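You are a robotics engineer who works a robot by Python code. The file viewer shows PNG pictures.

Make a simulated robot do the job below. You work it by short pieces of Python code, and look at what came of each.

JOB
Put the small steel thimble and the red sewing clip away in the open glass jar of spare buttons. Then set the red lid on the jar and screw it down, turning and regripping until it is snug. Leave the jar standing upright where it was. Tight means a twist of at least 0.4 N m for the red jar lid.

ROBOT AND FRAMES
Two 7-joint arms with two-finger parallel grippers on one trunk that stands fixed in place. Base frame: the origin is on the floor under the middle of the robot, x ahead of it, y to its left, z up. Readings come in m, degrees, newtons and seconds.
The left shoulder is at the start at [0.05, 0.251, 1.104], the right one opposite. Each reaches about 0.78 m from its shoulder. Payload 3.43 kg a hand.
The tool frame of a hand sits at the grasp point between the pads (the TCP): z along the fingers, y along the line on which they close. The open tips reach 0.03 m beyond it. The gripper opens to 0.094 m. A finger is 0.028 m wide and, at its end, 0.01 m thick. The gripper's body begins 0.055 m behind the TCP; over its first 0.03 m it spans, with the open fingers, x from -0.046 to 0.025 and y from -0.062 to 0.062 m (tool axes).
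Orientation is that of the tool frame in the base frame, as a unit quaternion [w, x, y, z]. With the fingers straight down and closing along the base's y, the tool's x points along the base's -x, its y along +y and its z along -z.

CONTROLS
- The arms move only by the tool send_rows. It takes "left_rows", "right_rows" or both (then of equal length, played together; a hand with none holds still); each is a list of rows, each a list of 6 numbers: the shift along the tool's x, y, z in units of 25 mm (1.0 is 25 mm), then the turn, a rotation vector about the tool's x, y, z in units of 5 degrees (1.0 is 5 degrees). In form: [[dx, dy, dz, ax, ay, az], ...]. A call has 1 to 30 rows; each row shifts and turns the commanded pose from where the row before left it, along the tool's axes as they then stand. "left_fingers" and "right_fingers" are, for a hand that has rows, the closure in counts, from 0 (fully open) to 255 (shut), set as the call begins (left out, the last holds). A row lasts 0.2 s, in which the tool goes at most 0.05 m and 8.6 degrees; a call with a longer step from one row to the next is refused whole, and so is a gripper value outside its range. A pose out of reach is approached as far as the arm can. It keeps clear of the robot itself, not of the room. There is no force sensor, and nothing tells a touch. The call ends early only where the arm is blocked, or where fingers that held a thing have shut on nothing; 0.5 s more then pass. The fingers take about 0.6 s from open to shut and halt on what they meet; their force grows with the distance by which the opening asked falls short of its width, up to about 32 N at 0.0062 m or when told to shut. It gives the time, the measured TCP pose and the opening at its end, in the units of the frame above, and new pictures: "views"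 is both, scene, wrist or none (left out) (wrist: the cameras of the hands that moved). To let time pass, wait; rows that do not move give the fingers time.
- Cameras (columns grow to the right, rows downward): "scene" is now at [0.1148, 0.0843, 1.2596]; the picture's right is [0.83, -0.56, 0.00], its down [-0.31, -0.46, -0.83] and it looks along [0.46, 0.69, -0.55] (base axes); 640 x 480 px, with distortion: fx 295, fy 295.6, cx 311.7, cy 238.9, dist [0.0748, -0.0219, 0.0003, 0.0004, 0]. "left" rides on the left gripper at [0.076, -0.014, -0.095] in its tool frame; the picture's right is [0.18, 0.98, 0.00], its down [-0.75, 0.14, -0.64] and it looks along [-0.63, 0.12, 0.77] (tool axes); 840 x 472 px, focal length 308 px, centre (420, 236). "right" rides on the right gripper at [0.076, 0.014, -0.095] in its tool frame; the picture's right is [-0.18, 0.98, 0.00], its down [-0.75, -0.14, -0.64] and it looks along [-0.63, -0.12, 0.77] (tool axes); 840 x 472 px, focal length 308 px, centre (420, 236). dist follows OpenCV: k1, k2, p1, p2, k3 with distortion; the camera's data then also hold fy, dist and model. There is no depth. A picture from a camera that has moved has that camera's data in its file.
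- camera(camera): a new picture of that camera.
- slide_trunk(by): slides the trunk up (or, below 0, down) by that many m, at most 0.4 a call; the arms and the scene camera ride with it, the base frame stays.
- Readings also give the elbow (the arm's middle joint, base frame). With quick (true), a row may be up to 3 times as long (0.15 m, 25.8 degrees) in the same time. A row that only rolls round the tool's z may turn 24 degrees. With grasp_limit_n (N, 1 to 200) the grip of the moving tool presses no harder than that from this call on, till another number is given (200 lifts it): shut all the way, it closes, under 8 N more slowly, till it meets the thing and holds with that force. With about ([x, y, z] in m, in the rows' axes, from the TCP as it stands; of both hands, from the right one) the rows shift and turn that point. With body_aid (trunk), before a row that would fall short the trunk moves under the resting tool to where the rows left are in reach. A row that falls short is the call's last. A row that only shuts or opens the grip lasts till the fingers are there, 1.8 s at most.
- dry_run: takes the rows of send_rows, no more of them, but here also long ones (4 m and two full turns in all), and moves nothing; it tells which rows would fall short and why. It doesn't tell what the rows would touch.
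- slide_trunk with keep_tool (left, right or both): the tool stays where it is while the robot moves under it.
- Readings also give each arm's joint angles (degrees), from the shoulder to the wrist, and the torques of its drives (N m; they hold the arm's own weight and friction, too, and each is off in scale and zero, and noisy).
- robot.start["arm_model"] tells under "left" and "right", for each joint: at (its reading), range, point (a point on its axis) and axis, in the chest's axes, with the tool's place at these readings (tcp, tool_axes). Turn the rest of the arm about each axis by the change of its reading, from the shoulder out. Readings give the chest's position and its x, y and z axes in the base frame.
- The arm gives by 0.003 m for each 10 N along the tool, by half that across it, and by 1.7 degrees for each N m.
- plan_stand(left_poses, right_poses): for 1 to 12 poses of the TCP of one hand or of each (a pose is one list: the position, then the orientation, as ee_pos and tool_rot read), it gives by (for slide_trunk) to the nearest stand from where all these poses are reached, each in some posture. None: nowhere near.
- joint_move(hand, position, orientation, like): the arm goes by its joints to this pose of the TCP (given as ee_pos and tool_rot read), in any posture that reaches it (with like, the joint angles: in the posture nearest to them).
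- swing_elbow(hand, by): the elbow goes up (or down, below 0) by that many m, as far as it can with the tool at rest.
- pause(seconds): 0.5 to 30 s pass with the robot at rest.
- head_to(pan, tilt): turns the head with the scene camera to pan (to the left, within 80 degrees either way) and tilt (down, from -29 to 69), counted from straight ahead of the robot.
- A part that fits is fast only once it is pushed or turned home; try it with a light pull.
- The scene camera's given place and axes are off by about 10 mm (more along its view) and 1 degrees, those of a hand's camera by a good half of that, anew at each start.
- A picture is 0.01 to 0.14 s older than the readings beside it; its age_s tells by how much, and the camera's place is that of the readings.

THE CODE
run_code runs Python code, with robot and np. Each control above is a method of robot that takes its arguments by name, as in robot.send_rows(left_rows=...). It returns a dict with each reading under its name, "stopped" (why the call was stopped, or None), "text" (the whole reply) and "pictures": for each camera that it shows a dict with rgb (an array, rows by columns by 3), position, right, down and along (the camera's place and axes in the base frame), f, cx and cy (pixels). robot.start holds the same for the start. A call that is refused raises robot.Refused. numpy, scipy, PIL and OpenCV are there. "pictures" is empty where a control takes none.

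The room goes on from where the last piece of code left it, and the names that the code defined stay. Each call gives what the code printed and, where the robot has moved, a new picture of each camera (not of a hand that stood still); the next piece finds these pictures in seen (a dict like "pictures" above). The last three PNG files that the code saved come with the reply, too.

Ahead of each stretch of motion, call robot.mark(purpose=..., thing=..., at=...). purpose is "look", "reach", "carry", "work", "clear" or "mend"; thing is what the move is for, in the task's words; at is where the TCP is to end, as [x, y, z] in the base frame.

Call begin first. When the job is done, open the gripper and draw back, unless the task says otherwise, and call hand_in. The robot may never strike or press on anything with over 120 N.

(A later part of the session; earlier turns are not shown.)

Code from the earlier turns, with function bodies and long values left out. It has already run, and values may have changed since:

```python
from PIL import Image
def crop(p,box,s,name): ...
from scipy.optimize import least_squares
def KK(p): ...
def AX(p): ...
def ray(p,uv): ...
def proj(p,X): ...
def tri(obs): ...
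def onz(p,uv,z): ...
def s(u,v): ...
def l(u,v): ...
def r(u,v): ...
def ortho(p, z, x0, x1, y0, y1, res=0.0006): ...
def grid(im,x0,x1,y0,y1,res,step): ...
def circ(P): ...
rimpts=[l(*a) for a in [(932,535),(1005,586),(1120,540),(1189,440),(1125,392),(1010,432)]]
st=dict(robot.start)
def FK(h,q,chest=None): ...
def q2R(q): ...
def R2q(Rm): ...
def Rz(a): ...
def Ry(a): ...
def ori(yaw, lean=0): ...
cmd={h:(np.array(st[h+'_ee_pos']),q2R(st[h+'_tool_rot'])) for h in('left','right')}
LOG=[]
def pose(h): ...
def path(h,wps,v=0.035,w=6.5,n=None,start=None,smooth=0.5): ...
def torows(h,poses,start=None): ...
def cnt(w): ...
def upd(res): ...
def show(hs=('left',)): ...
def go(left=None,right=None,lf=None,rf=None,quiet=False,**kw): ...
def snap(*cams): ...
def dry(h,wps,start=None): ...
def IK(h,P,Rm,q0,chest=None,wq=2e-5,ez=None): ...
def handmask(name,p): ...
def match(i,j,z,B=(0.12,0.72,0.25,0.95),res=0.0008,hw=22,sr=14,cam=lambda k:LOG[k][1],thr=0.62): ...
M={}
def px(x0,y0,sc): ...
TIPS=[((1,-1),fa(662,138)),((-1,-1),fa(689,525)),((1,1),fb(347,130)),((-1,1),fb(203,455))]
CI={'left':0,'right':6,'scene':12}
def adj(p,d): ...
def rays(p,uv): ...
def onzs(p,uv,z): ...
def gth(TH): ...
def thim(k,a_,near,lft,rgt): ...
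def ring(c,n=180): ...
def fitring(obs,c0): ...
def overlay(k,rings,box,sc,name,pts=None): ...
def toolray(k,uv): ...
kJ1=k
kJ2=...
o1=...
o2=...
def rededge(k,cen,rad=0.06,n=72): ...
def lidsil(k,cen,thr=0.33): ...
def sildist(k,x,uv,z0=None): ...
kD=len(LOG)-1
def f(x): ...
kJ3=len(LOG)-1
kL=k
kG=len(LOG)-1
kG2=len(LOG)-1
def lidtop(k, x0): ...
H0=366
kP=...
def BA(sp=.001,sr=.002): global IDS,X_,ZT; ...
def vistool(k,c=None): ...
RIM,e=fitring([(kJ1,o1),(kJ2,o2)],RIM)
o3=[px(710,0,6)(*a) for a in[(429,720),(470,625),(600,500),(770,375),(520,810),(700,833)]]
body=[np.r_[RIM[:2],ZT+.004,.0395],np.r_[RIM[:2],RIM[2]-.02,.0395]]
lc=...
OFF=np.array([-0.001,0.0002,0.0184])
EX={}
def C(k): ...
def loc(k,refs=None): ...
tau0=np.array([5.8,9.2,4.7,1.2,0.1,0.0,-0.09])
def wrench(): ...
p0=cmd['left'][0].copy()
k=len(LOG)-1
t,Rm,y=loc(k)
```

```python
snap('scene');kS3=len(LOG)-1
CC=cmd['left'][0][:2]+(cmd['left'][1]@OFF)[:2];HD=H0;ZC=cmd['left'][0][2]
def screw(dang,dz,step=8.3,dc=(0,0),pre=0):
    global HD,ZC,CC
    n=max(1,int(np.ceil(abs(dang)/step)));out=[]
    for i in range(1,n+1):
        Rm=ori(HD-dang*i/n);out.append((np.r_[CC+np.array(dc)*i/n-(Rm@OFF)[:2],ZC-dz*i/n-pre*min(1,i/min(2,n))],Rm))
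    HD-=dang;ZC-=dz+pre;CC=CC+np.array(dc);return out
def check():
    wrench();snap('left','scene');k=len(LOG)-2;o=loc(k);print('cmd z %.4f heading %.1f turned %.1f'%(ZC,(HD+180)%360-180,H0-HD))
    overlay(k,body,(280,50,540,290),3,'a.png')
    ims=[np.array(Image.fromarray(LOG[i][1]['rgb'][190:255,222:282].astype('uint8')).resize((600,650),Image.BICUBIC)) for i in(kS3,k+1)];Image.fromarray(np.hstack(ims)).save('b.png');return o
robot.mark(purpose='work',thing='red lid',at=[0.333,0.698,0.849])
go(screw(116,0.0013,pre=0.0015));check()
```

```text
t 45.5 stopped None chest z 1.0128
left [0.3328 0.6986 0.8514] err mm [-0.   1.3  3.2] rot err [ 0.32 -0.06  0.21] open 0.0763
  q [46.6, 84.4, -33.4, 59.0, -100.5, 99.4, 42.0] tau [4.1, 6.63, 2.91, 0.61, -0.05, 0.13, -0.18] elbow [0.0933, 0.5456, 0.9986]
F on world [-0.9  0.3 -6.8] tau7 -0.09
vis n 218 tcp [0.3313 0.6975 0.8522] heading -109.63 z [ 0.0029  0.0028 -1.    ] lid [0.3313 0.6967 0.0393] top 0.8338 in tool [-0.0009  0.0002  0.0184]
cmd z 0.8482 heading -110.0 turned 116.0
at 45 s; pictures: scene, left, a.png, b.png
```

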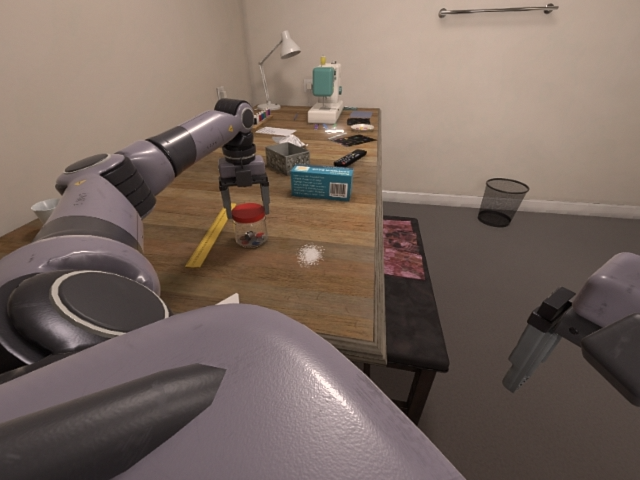

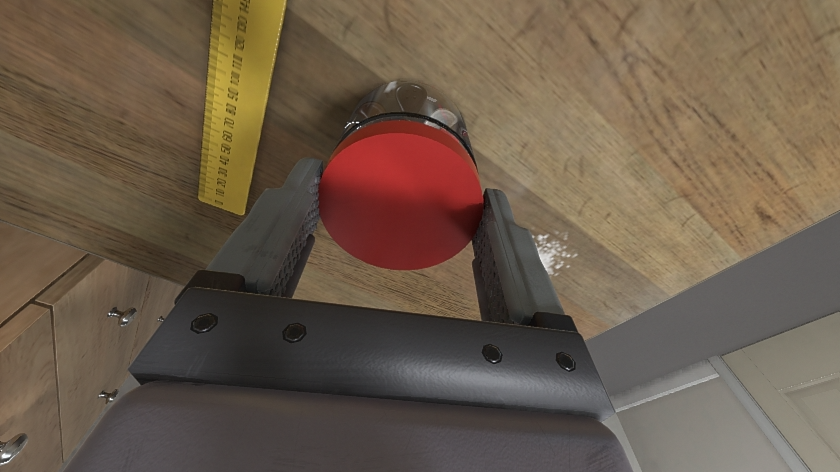

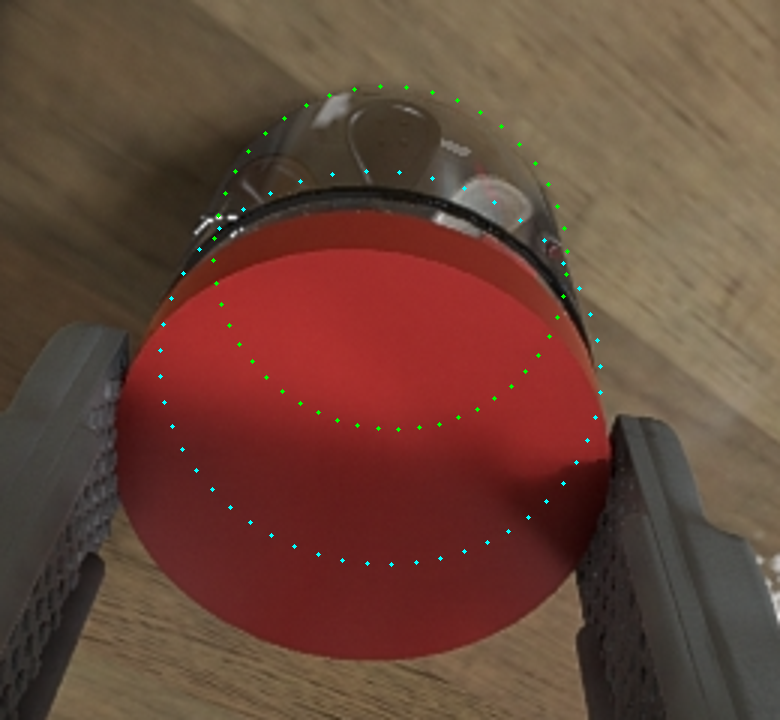

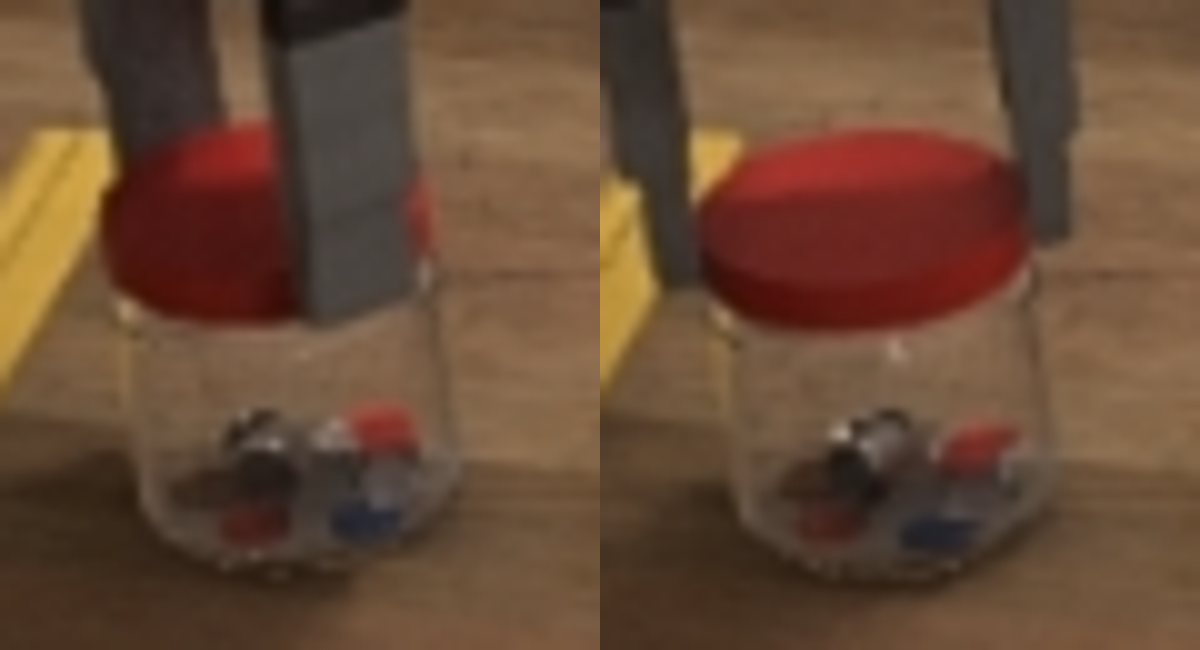

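```python
kS4=len(LOG)-1;kS3_=kS3;kS3=kS4
pp=screw(4,0.004,step=2)+screw(108,0.0012)
go(pp);check()
```

```text
t 49.0 stopped None chest z 1.013
left [0.3325 0.6953 0.8514] err mm [-1.1 -0.5  8.4] rot err [ 0.11 -0.04  0.67] open 0.0763
  q [46.8, 84.5, -34.3, 59.2, -99.7, 98.9, -69.4] tau [1.31, 5.21, 0.91, 0.26, 0.08, -0.52, -0.2] elbow [0.0913, 0.545, 0.9971]
F on world [  2.2   1.4 -16. ] tau7 -0.11
vis n 167 tcp [0.3316 0.6972 0.8507] heading 138.72 z [-0.0015 -0.001  -1.    ] lid [0.3307 0.6976 0.0393] top 0.8323 in tool [-0.0009  0.0002  0.0184]
cmd z 0.8430 heading 138.0 turned 228.0
at 49 s; pictures: scene, left, a.png, b.png
```

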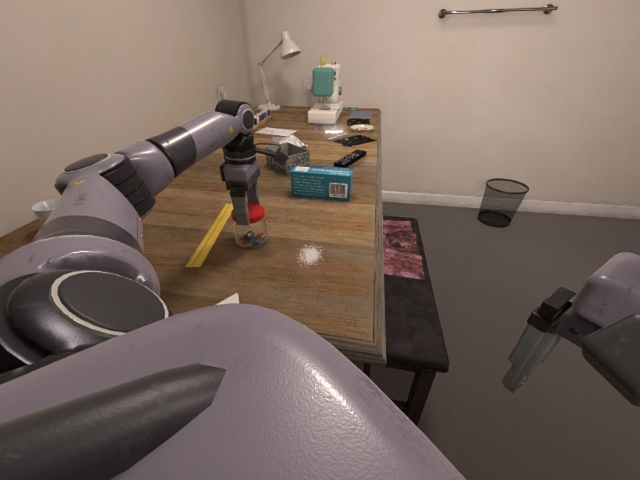

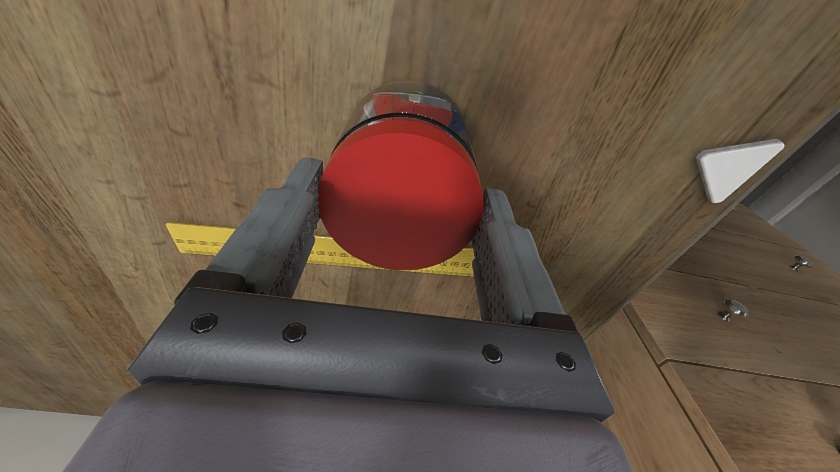

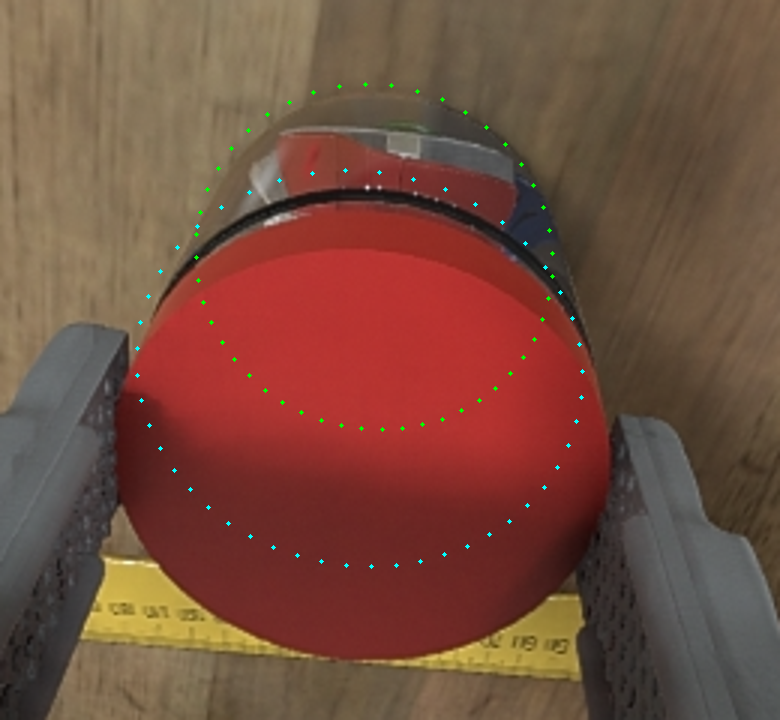

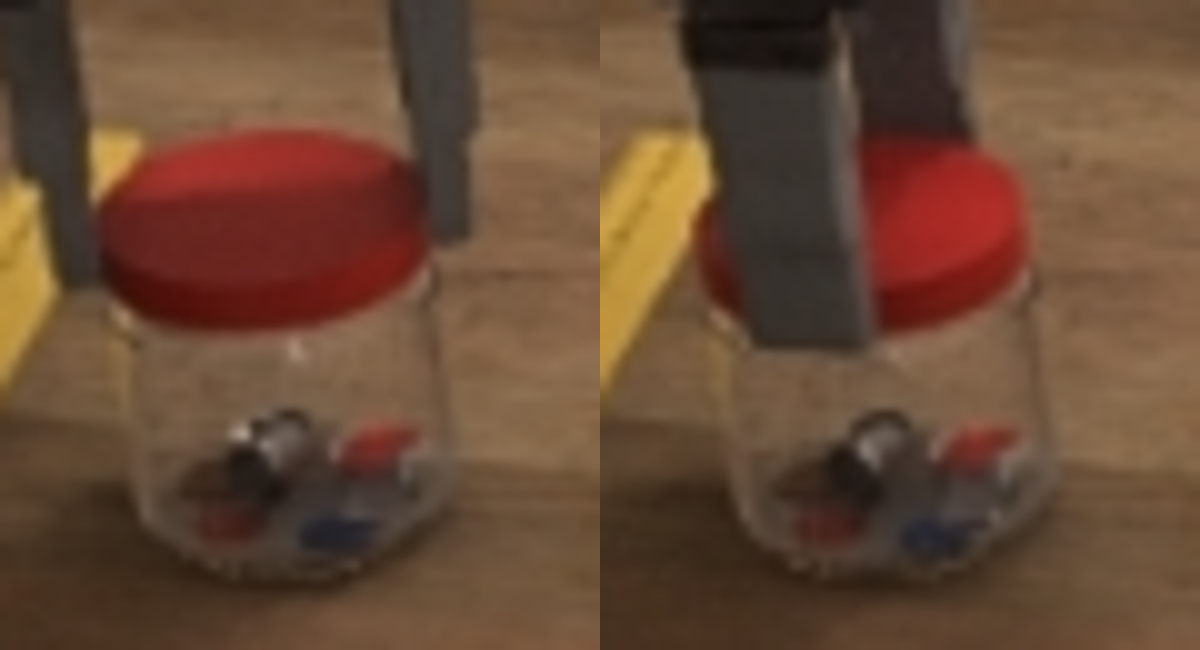

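```python
go(screw(66,0.0008,pre=0.001));F,t7=wrench()
if t7>-0.22:
    go(screw(28,0.0003))
check()
```

```text
t 50.9 stopped None chest z 1.013
left [0.3305 0.6965 0.8502] err mm [-2.1  1.2  9. ] rot err [-0.03 -0.16  0.91] open 0.0763
  q [46.3, 85.1, -34.6, 59.6, -98.8, 98.3, -135.0] tau [0.68, 5.53, 0.4, 0.56, 0.08, -0.04, -0.36] elbow [0.09, 0.548, 0.9972]
F on world [  0.1   0.2 -16.6] tau7 -0.27
F on world [  0.1   0.2 -16.6] tau7 -0.27
vis n 284 tcp [0.3315 0.6972 0.8504] heading 73.03 z [ 0.0004  0.0016 -1.    ] lid [0.3315 0.6981 0.0393] top 0.8320 in tool [-0.0009  0.0002  0.0184]
cmd z 0.8412 heading 72.0 turned 294.0
at 51 s; pictures: scene, left, a.png, b.png
```

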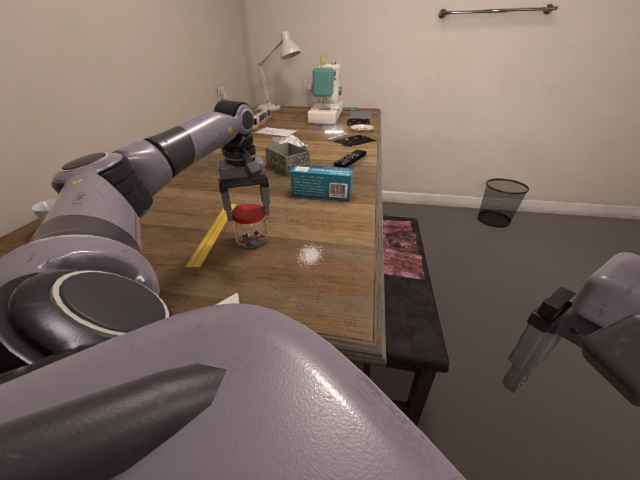

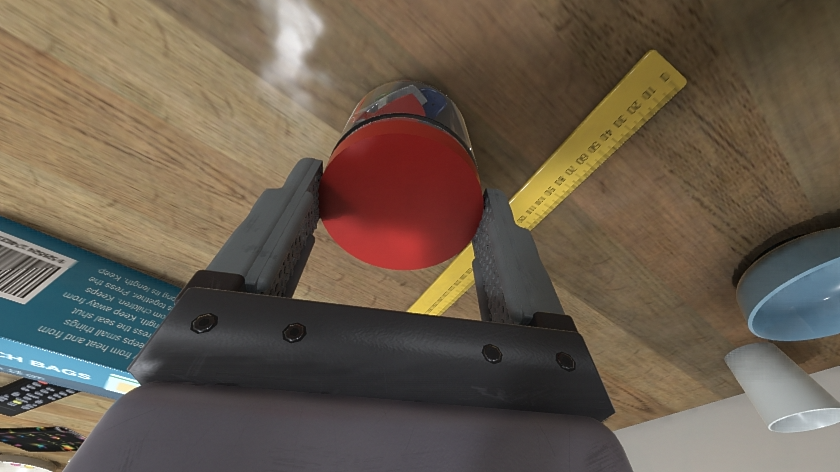

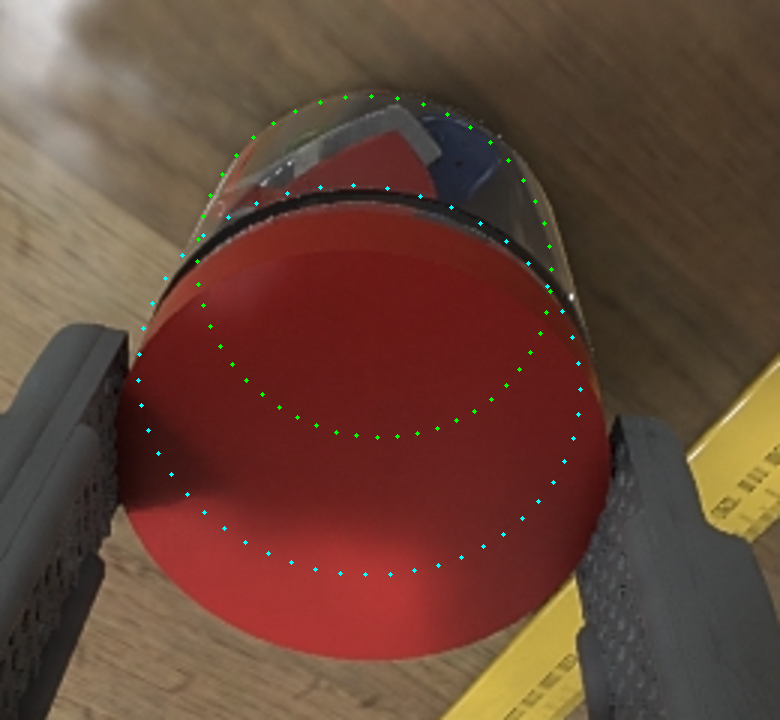

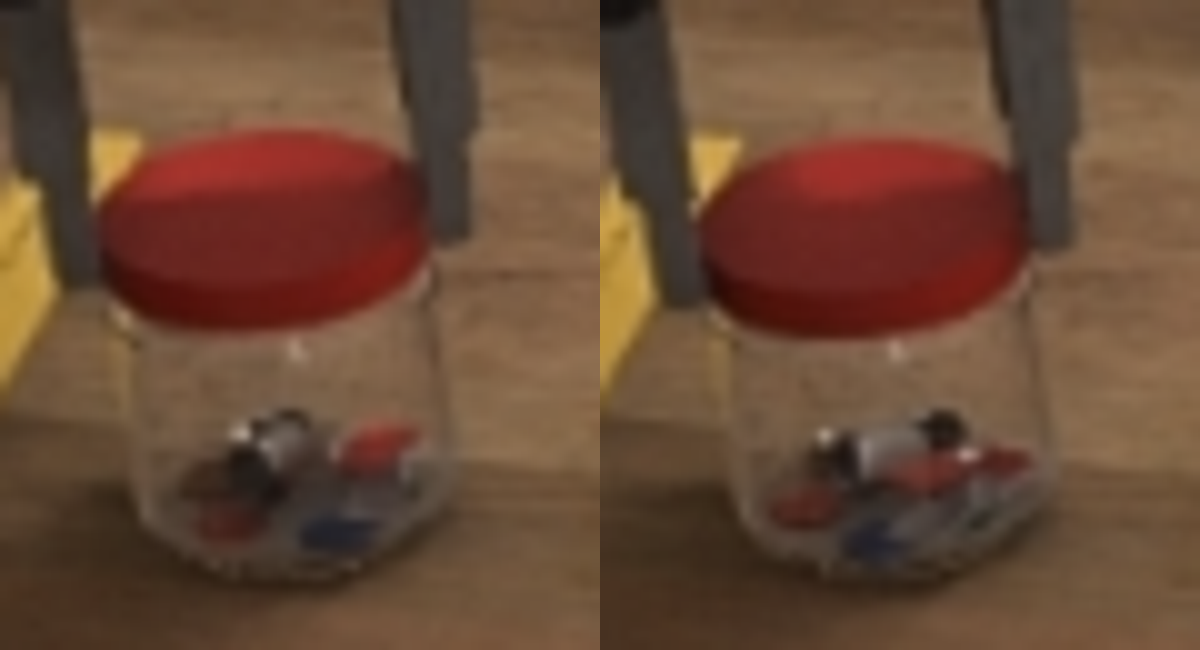

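```python
kS5=len(LOG)-1;kS3=kS5
go(screw(3,0.008,step=1));check()
```

```text
t 51.6 stopped None chest z 1.0141
left [0.3304 0.6963 0.8502] err mm [-2.1  1.  17. ] rot err [ 0.29 -0.22  1.3 ] open 0.0763
  q [46.0, 85.2, -34.6, 59.6, -98.7, 97.9, -137.6] tau [-3.29, 0.83, -3.43, 0.13, 0.4, 0.33, -0.45] elbow [0.09, 0.548, 0.9972]
F on world [ -0.8  -2.1 -30.6] tau7 -0.36
vis n 305 tcp [0.3314 0.697  0.8503] heading 70.35 z [ 0.0018  0.0057 -1.    ] lid [0.3316 0.6982 0.0393] top 0.8319 in tool [-0.001   0.0002  0.0184]
cmd z 0.8332 heading 69.0 turned 297.0
at 52 s; pictures: scene, a.png, b.png
```

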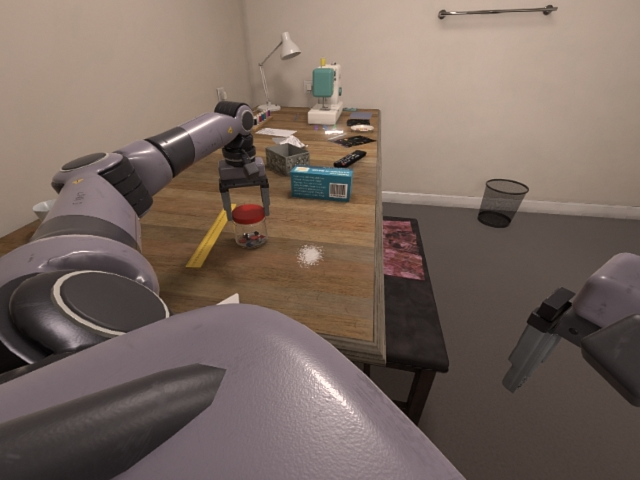

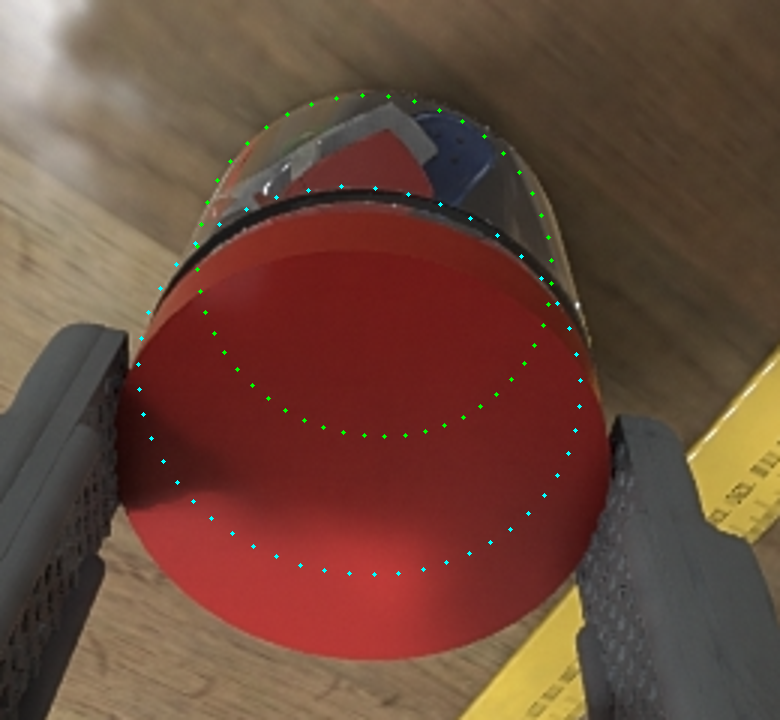

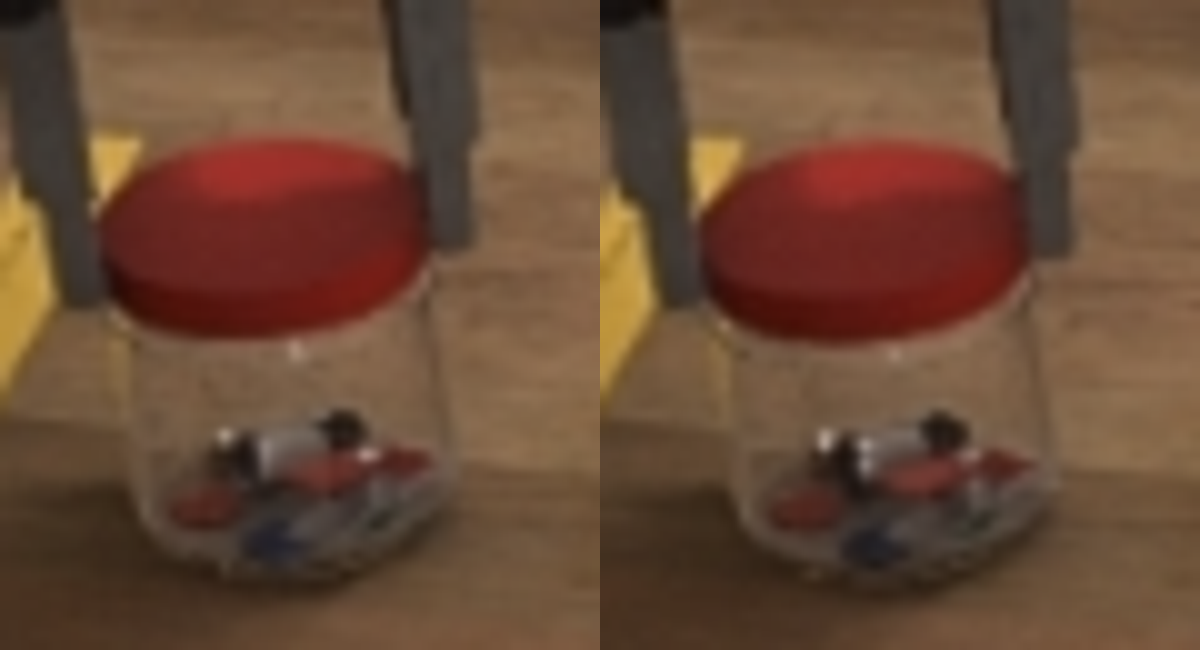

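```python
kA=len(LOG)-2;kS3=len(LOG)-1
go(screw(3,0.006,step=1.5)+screw(9,0,step=3));check()
```

```text
t 52.9 stopped None chest z 1.0129
left [0.3298 0.6951 0.8503] err mm [-2.5 -0.3 23.1] rot err [ 0.54 -0.75  1.82] open 0.0763
  q [45.1, 85.8, -34.8, 60.0, -97.8, 96.7, -149.0] tau [-5.55, -2.33, -6.25, -0.88, -0.26, 0.12, -0.71] elbow [0.0843, 0.5438, 1.0019]
F on world [ -1.    1.7 -40.7] tau7 -0.62
vis n 316 tcp [0.3308 0.6966 0.8501] heading 58.97 z [ 0.011   0.0119 -0.9999] lid [0.3314 0.6979 0.0393] top 0.8317 in tool [-0.0011  0.0002  0.0184]
cmd z 0.8272 heading 57.0 turned 309.0
at 53 s; pictures: scene, left, a.png, b.png
```

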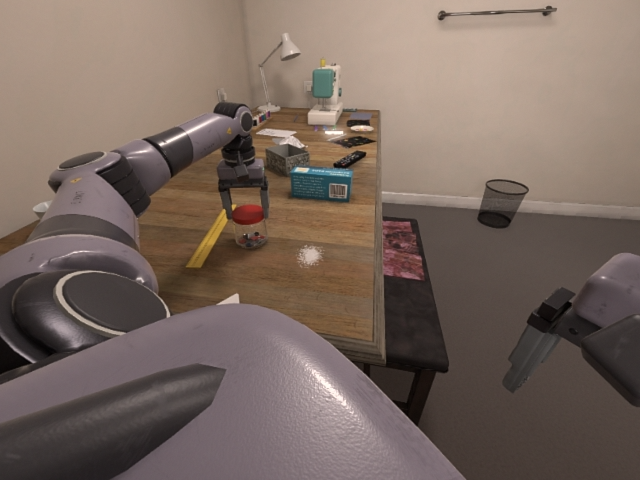

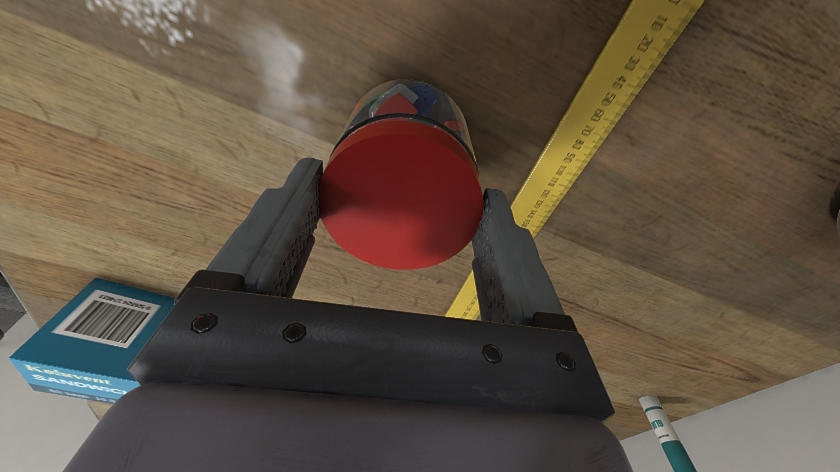

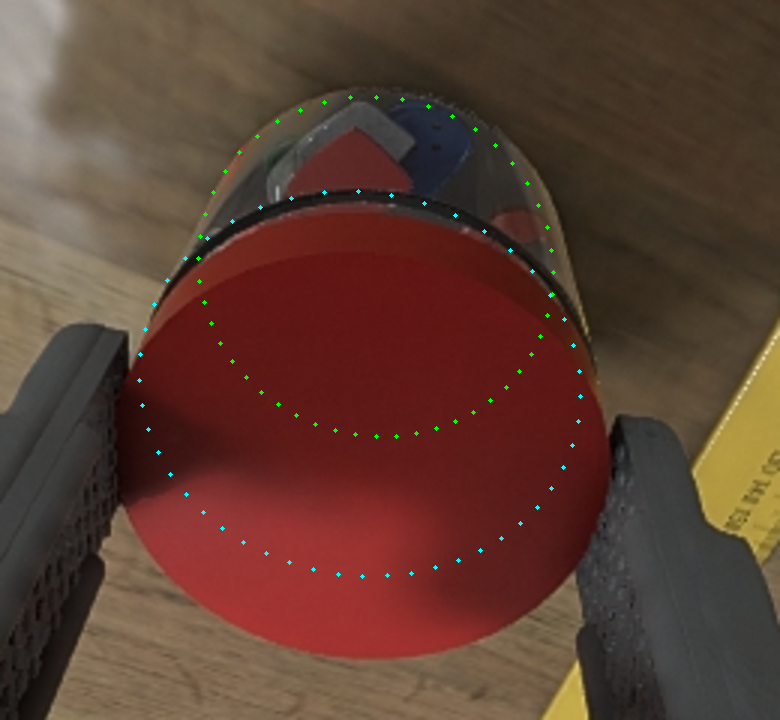

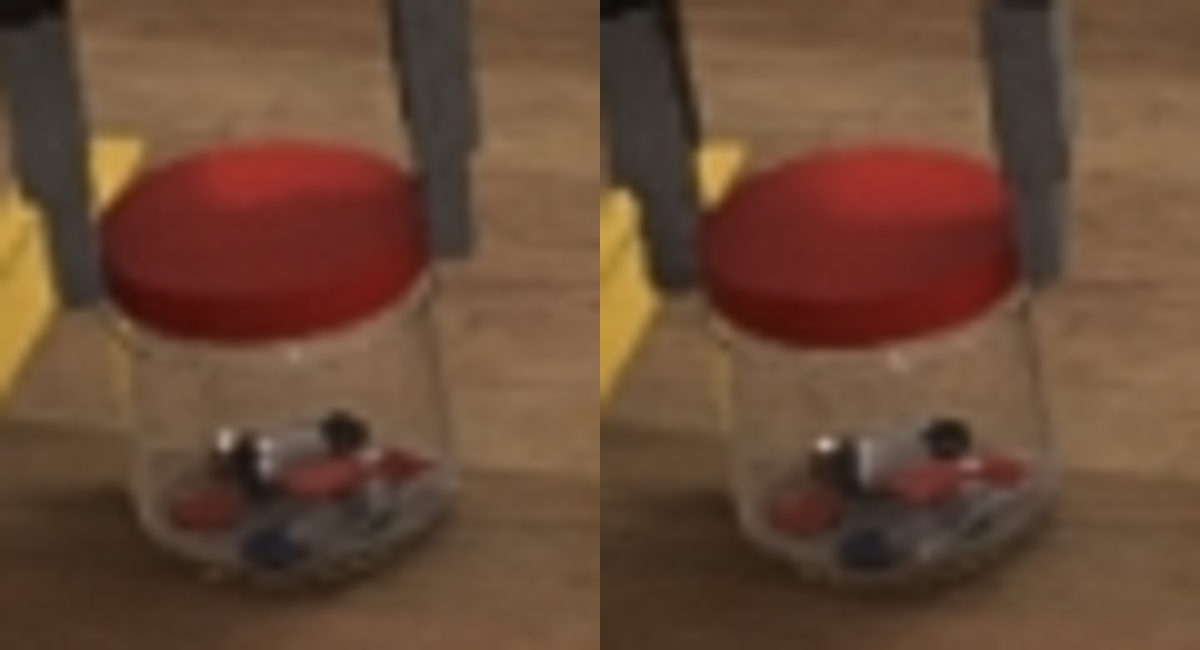

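```python
kB=len(LOG)-2;kS3=len(LOG)-1
go(screw(1,0.003,step=1)+screw(5,0,step=2.5));check()
Image.fromarray(np.vstack([np.array(Image.fromarray(LOG[i][1]['rgb'][72:135,340:470].astype('uint8')).resize((780,378),Image.BICUBIC)) for i in(kA,kB,len(LOG)-2)])).save('a.png')
```

```text
t 53.8 stopped None chest z 1.0128
left [0.3296 0.6963 0.8507] err mm [-2.6  0.9 26.5] rot err [ 0.65 -1.09  1.72] open 0.0763
  q [44.4, 86.4, -35.0, 60.4, -96.8, 96.0, -155.0] tau [-7.12, -2.22, -7.09, -0.84, -0.27, -0.07, -0.59] elbow [0.0858, 0.5473, 1.0017]
F on world [ -0.1   2.3 -44.3] tau7 -0.5
vis n 332 tcp [0.3297 0.6967 0.85  ] heading 52.76 z [ 0.0162  0.0127 -0.9998] lid [0.3306 0.6979 0.0393] top 0.8317 in tool [-0.0011  0.0001  0.0184]
cmd z 0.8242 heading 51.0 turned 315.0
at 54 s; pictures: scene, left, b.png, a.png
```

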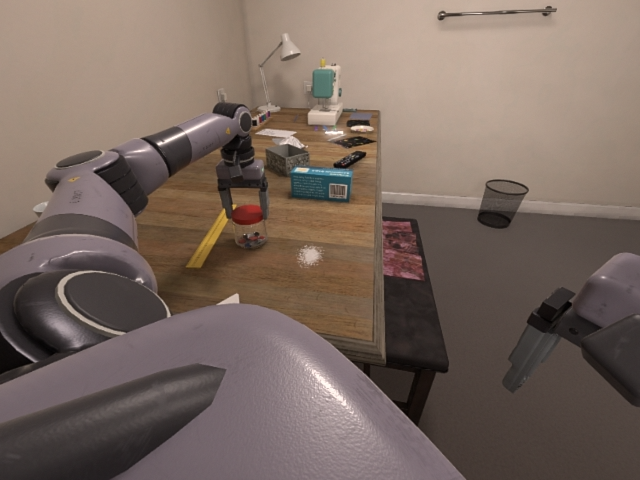

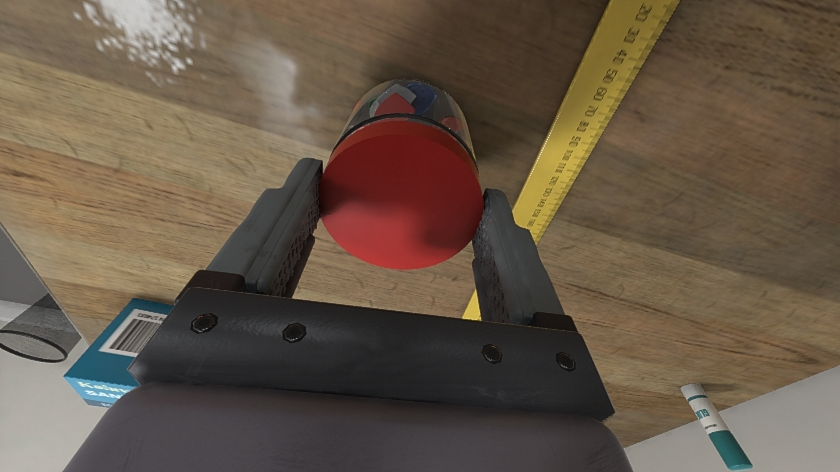

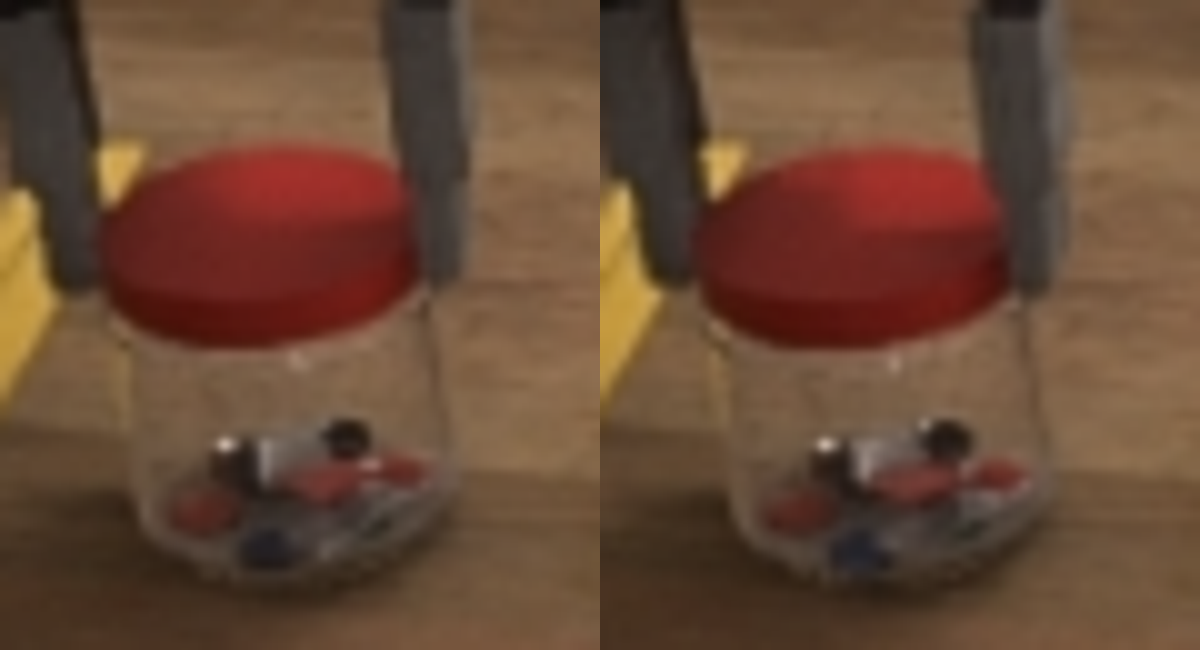

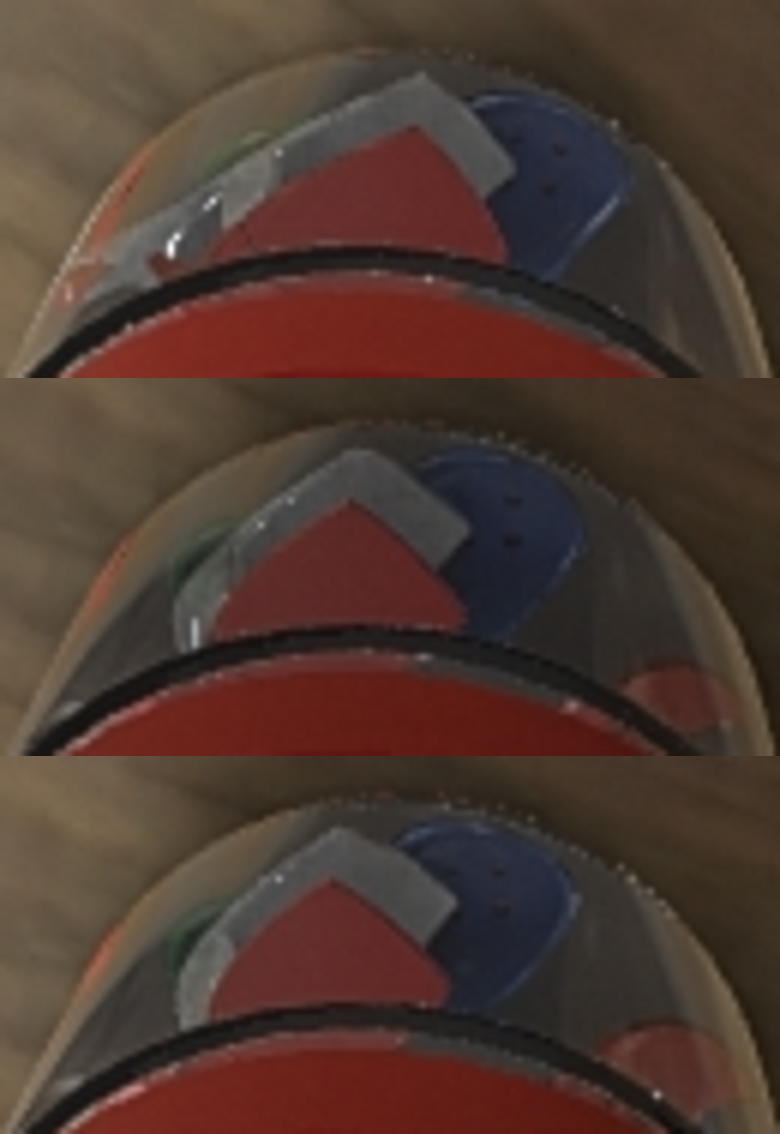

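```python
cmd['right']=pose('right');qr=np.array(st['right_joint angles']);print(cmd['right'][0],qr)
def simpath(h,poses,q):
    Q=[];E=[];er=0
    for p,Rm in poses:
        q,e=IK(h,p,Rm,q,wq=1e-5);Q.append(q);E.append(FK(h,q)[2][3]);er=max(er,e)
    return np.array(Q),np.array(E),er
for J in([0.40,0.33,0.85],[0.43,0.30,0.86],[0.36,0.34,0.85]):
  for hdg in(45,60):
    for nm,Rr in(('up',ori(hdg+180,-80)),('down',ori(hdg,80))):
        Gr=np.array(J)-Rr[:,2]*0.01;pr=Gr-Rr[:,2]*0.08
        pp=path('right',[(pr,Rr)],w=8);p2=path('right',[(Gr,Rr)],start=pp[-1])
        Q,E,er=simpath('right',pp+p2,qr)
        print(J,hdg,nm,len(pp),'q',np.round(Q[-1]),'maxstep',np.abs(np.diff(Q,axis=0)).max().round(),'elbow',E[-1],round(er,4),dry('right',pp+p2)[:120])
```

```text
[0.3337 0.0617 0.9513] [101.4  -3.  -77.2  89.4 -78.5 102.  -85.1]
[0.4, 0.33, 0.85] 45 up 20 q [  85.  -23. -102.   76. -164.   47.   88.] maxstep 55.0 elbow [ 0.3132 -0.1208  0.9867] 0.0498 right hand would fall short: row 18, 22, 23, 24 (row 18: the arm would meet the robot's body; short by 0.011 m and 8.0 d
[0.4, 0.33, 0.85] 45 down 13 q [  85.  -23. -102.   76. -164.   47.  -92.] maxstep 10.0 elbow [ 0.3132 -0.1208  0.9867] 0.0499 right hand would fall short: row 10, 12, 13, 14, 15, 16, 17 (row 10: the arm would meet the robot's body; short by 0.015
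[0.4, 0.33, 0.85] 60 up 18 q [  43.  -23.  -66.   70. -164.   29.   17.] maxstep 30.0 elbow [ 0.2377 -0.122   0.8249] 0.023 right hand would fall short: row 21, 22 (row 21: the arm would meet the robot's body; short by 0.017 m and 0.0 degrees; 
[0.4, 0.33, 0.85] 60 down 14 q [  43.  -23.  -66.   70. -164.   29. -163.] maxstep 106.0 elbow [ 0.2377 -0.122   0.8248] 0.0406 right hand would fall short: row 12, 13, 14, 16, 17, 18 (row 12: joint 5 at its end (1 is at the shoulder); short by 0.0
[0.43, 0.3, 0.86] 45 up 20 q [  93.  -23. -109.   76. -164.   48.   99.] maxstep 53.0 elbow [ 0.3147 -0.1214  1.0203] 0.0322 right hand would fall short: row 22, 23, 24 (row 22: the arm would meet the robot's body; short by 0.008 m and 0.0 degre
[0.43, 0.3, 0.86] 45 down 13 q [  93.  -23. -109.   76. -164.   48.  -81.] maxstep 17.0 elbow [ 0.3147 -0.1214  1.0202] 0.0323 right hand would fall short: row 12, 13, 14, 15, 16, 17 (row 12: the arm would meet the robot's body; short by 0.01 m an
[0.43, 0.3, 0.86] 60 up 18 q [  38.  -23.  -57.   73. -164.   32.    5.] maxstep 28.0 elbow [ 0.2201 -0.1234  0.8077] 0.0093 every row is in reach
[0.43, 0.3, 0.86] 60 down 14 q [  39.  -22.  -58.   73. -164.   31. -172.] maxstep 75.0 elbow [ 0.2259 -0.1257  0.8112] 0.0158 right hand would fall short: row 12, 13, 14 (row 12: joint 5 at its end (1 is at the shoulder); short by 0.007 m and 4.0
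[0.36, 0.34, 0.85] 45 up 20 q [  84.  -23. -100.   81. -164.   51.   86.] maxstep 66.0 elbow [ 0.3124 -0.1207  0.9805] 0.0607 right hand would fall short: row 16, 17, 18, 19, 20, 24 (row 16: joint 5 at its end (1 is at the shoulder); short by 0.0
[0.36, 0.34, 0.85] 45 down 13 q [  84.  -23. -100.   81. -164.   51.  -94.] maxstep 15.0 elbow [ 0.3124 -0.1207  0.9804] 0.0607 right hand would fall short: row 8, 9, 10, 11, 12, 13, 16, 17 (row 8: the arm would meet the robot's body; short by 0.00
[0.36, 0.34, 0.85] 60 up 18 q [  42.  -23.  -69.   74. -164.   31.   18.] maxstep 20.0 elbow [ 0.2314 -0.1216  0.819 ] 0.0352 right hand would fall short: row 20, 21, 22 (row 20: the arm would meet the robot's body; short by 0.026 m and 0.0 degre
[0.36, 0.34, 0.85] 60 down 14 q [  42.  -23.  -69.   74. -164.   31. -162.] maxstep 61.0 elbow [ 0.2314 -0.1216  0.819 ] 0.0383 right hand would fall short: row 12, 13, 14, 15, 16, 17, 18 (row 12: joint 5 at its end (1 is at the shoulder); short by
at 54 s; pictures: scene
```

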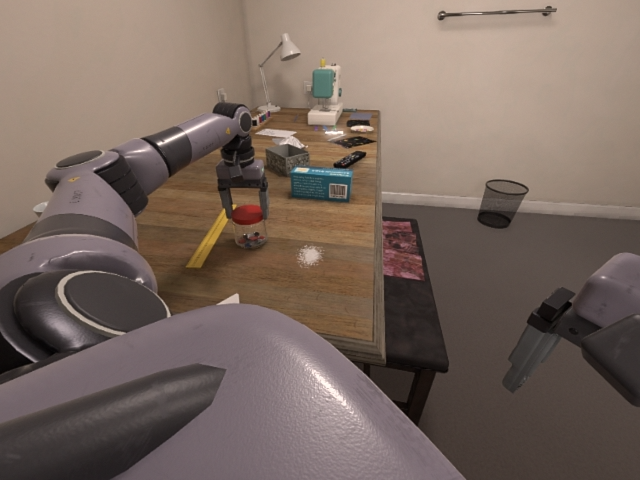

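```python
for J in([0.35,0.32,0.88],[0.34,0.34,0.87],[0.36,0.30,0.90]):
  for hdg in(95,105,115):
    for lean in(75,80):
        Rr=ori(hdg+180,-lean)
        Gr=np.array(J)-Rr[:,2]*0.01;pr=Gr-Rr[:,2]*0.09
        pp=path('right',[(pr,Rr)],w=8);p2=path('right',[(Gr,Rr)],start=pp[-1])
        Q,E,er=simpath('right',pp+p2,qr)
        print(J,hdg,lean,len(pp),'q',np.round(Q[len(pp)-1]),np.round(Q[-1]),'maxstep',np.abs(np.diff(Q,axis=0)).max().round(),'elbow',E[-1],round(er,4),dry('right',pp+p2)[:100])
```

```text
[0.35, 0.32, 0.88] 95 75 15 q [ 63.  -1. -72.  89. -94.  34. -24.] [ 62. -17. -74.  69. -93.  31. -32.] maxstep 7.0 elbow [ 0.2966 -0.1488  0.8865] 0.0 every row is in reach
[0.35, 0.32, 0.88] 95 80 15 q [ 58.  -0. -71.  89. -91.  30. -32.] [ 58. -17. -72.  69. -89.  28. -40.] maxstep 7.0 elbow [ 0.2872 -0.1498  0.8688] 0.0 every row is in reach
[0.35, 0.32, 0.88] 105 75 14 q [ 64.  -5. -67.  76. -74.  45. -49.] [ 62. -21. -69.  59. -75.  42. -55.] maxstep 6.0 elbow [ 0.2921 -0.1316  0.8935] 0.0 right hand would fall short: row 18 (row 18: the arm would meet the robot's body; short by 0.007 m a
[0.35, 0.32, 0.88] 105 80 15 q [ 59.  -5. -65.  76. -71.  44. -56.] [ 59. -21. -67.  58. -72.  41. -62.] maxstep 6.0 elbow [ 0.2839 -0.1316  0.8782] 0.0 every row is in reach
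[0.35, 0.32, 0.88] 115 75 13 q [ 66. -12. -63.  58. -63.  60. -66.] [ 78. -23. -90.  46. -28.  46. -81.] maxstep 26.0 elbow [ 0.3084 -0.1204  0.9571] 0.004 right hand would fall short: row 16, 17 (row 16: the arm would meet the robot's body; short by 0.02 
[0.35, 0.32, 0.88] 115 80 14 q [ 63. -13. -61.  57. -60.  60. -71.] [ 76. -23. -90.  45. -22.  46. -88.] maxstep 29.0 elbow [ 0.3059 -0.1204  0.9466] 0.0034 right hand would fall short: row 17, 18 (row 17: the arm would meet the robot's body; short by 0.021
[0.34, 0.34, 0.87] 95 75 15 q [ 62.  -4. -73.  87. -97.  32. -22.] [ 60. -21. -74.  65. -94.  30. -34.] maxstep 8.0 elbow [ 0.2861 -0.1298  0.8838] 0.0 right hand would fall short: row 18 (row 18: the arm would meet the robot's body; short by 0.01 m an
[0.34, 0.34, 0.87] 95 80 15 q [ 57.  -3. -72.  87. -93.  29. -31.] [ 56. -21. -72.  65. -90.  27. -43.] maxstep 8.0 elbow [ 0.2763 -0.1307  0.8664] 0.0 right hand would fall short: row 19 (row 19: the arm would meet the robot's body; short by 0.007 m a
[0.34, 0.34, 0.87] 105 75 14 q [ 63.  -8. -68.  74. -75.  44. -49.] [ 70. -23. -82.  54. -55.  34. -63.] maxstep 21.0 elbow [ 0.2988 -0.1206  0.9231] 0.0 right hand would fall short: row 17, 18 (row 17: the arm would meet the robot's body; short by 0.011
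[0.34, 0.34, 0.87] 105 80 15 q [ 58.  -8. -66.  73. -72.  43. -57.] [ 64. -23. -78.  53. -54.  34. -70.] maxstep 18.0 elbow [ 0.2901 -0.1208  0.9016] 0.0 right hand would fall short: row 18, 19 (row 18: the arm would meet the robot's body; short by 0.01 
[0.34, 0.34, 0.87] 115 75 13 q [ 66. -16. -64.  55. -64.  59. -67.] [ 76. -23. -90.  49. -31.  40. -80.] maxstep 33.0 elbow [ 0.3062 -0.1204  0.9477] 0.0167 right hand would fall short: row 15, 16, 17 (row 15: the arm would meet the robot's body; short by 0
[0.34, 0.34, 0.87] 115 80 14 q [ 62. -16. -62.  54. -61.  59. -73.] [ 74. -23. -90.  48. -25.  40. -87.] maxstep 36.0 elbow [ 0.3034 -0.1204  0.9376] 0.016 right hand would fall short: row 16, 17, 18 (row 16: the arm would meet the robot's body; short by 0
[0.36, 0.3, 0.9] 95 75 15 q [ 66.   3. -70.  92. -91.  36. -24.] [ 65. -13. -73.  73. -92.  32. -29.] maxstep 7.0 elbow [ 0.3082 -0.1673  0.8962] 0.0 every row is in reach
[0.36, 0.3, 0.9] 95 80 15 q [ 61.   3. -69.  92. -88.  32. -31.] [ 61. -13. -71.  74. -88.  29. -37.] maxstep 7.0 elbow [ 0.2998 -0.1686  0.8782] 0.0 every row is in reach
[0.36, 0.3, 0.9] 105 75 14 q [ 66.  -2. -65.  78. -72.  47. -48.] [ 65. -17. -68.  63. -74.  43. -52.] maxstep 6.0 elbow [ 0.304  -0.1503  0.9009] 0.0 every row is in reach
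[0.36, 0.3, 0.9] 105 80 15 q [ 61.  -2. -64.  78. -69.  46. -54.] [ 61. -17. -66.  63. -71.  42. -58.] maxstep 6.0 elbow [ 0.2964 -0.1505  0.8848] 0.0 every row is in reach
[0.36, 0.3, 0.9] 115 75 13 q [ 68.  -9. -62.  60. -61.  62. -64.] [ 68. -23. -66.  48. -62.  56. -68.] maxstep 5.0 elbow [ 0.2994 -0.1242  0.9194] 0.0 right hand would fall short: row 17 (row 17: the arm would meet the robot's body; short by 0.016 m a
[0.36, 0.3, 0.9] 115 80 14 q [ 65.  -9. -60.  60. -59.  62. -69.] [ 64. -23. -63.  48. -61.  56. -73.] maxstep 5.0 elbow [ 0.2934 -0.1236  0.9055] 0.0 right hand would fall short: row 18 (row 18: the arm would meet the robot's body; short by 0.014 m a
at 54 s; pictures: scene
```

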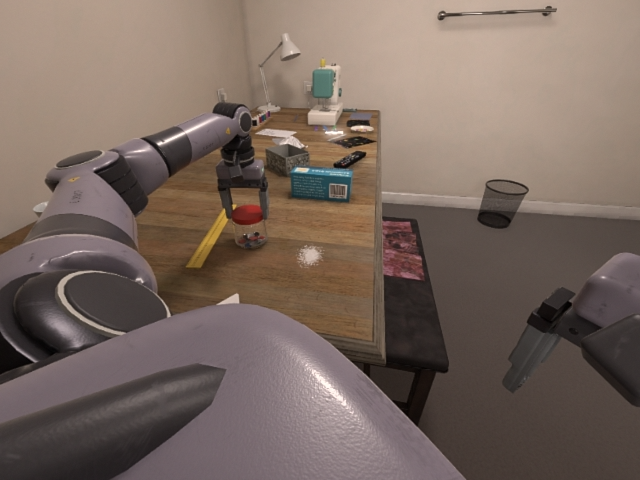

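```python
J=np.array([0.372,0.305,0.846]);Rr=ori(280,-85);Gr=J-Rr[:,2]*0.01;pr=Gr-Rr[:,2]*0.085
GL=J+[0,0,0.0997-0.029];HM=105
robot.mark(purpose='carry',thing='glass jar of spare buttons',at=GL.tolist())
p0,Rm0=cmd['left']
go(path('left',[(np.r_[p0[:2],0.872],Rm0)],v=0.012));wrench()
snap('left','scene');k=len(LOG)-2;loc(k);kUp=k
crop(C(k+1),(215,175,295,260),10,'a.png')
n=17
pl=path('left',[(np.array([0.337,0.63,0.91]),ori(60)),(GL,ori(HM))],n=n);prr=path('right',[(pr,Rr)],n=n)
p2=path('right',[(Gr,Rr)],start=prr[-1],n=4)
print(robot.dry_run(left_rows=torows('left',pl+[pl[-1]]*4+[(GL,ori(HM-40))]),right_rows=torows('right',prr+p2+[p2[-1]]))['text'])
print(np.abs(torows('left',pl)).max(0),np.linalg.norm(np.array(torows('right',prr))[:,3:],axis=1).max())
```

```text
t 55.3 stopped None chest z 1.0126
left [0.3311 0.698  0.8722] err mm [-1.1  2.6  0.2] rot err [ 0.    0.   -0.18] open 0.0763
  q [50.7, 83.9, -32.7, 58.9, -102.9, 103.4, -157.5] tau [5.89, 9.04, 5.13, 1.43, 0.14, -0.07, -0.11] elbow [0.0899, 0.5468, 1.0002]
F on world [ 0.5 -0.   0.8] tau7 -0.02
vis n 368 tcp [0.3321 0.6978 0.8714] heading 50.97 z [-0.003   0.0004 -1.    ] lid [0.3323 0.6988 0.039 ] top 0.8530 in tool [-0.0009  0.0004  0.0184]
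every row is in reach
[1.0066 0.58   0.5031 0.     0.     0.6929] 1.3880558962808378
at 55 s; pictures: scene, right, left, a.png
```

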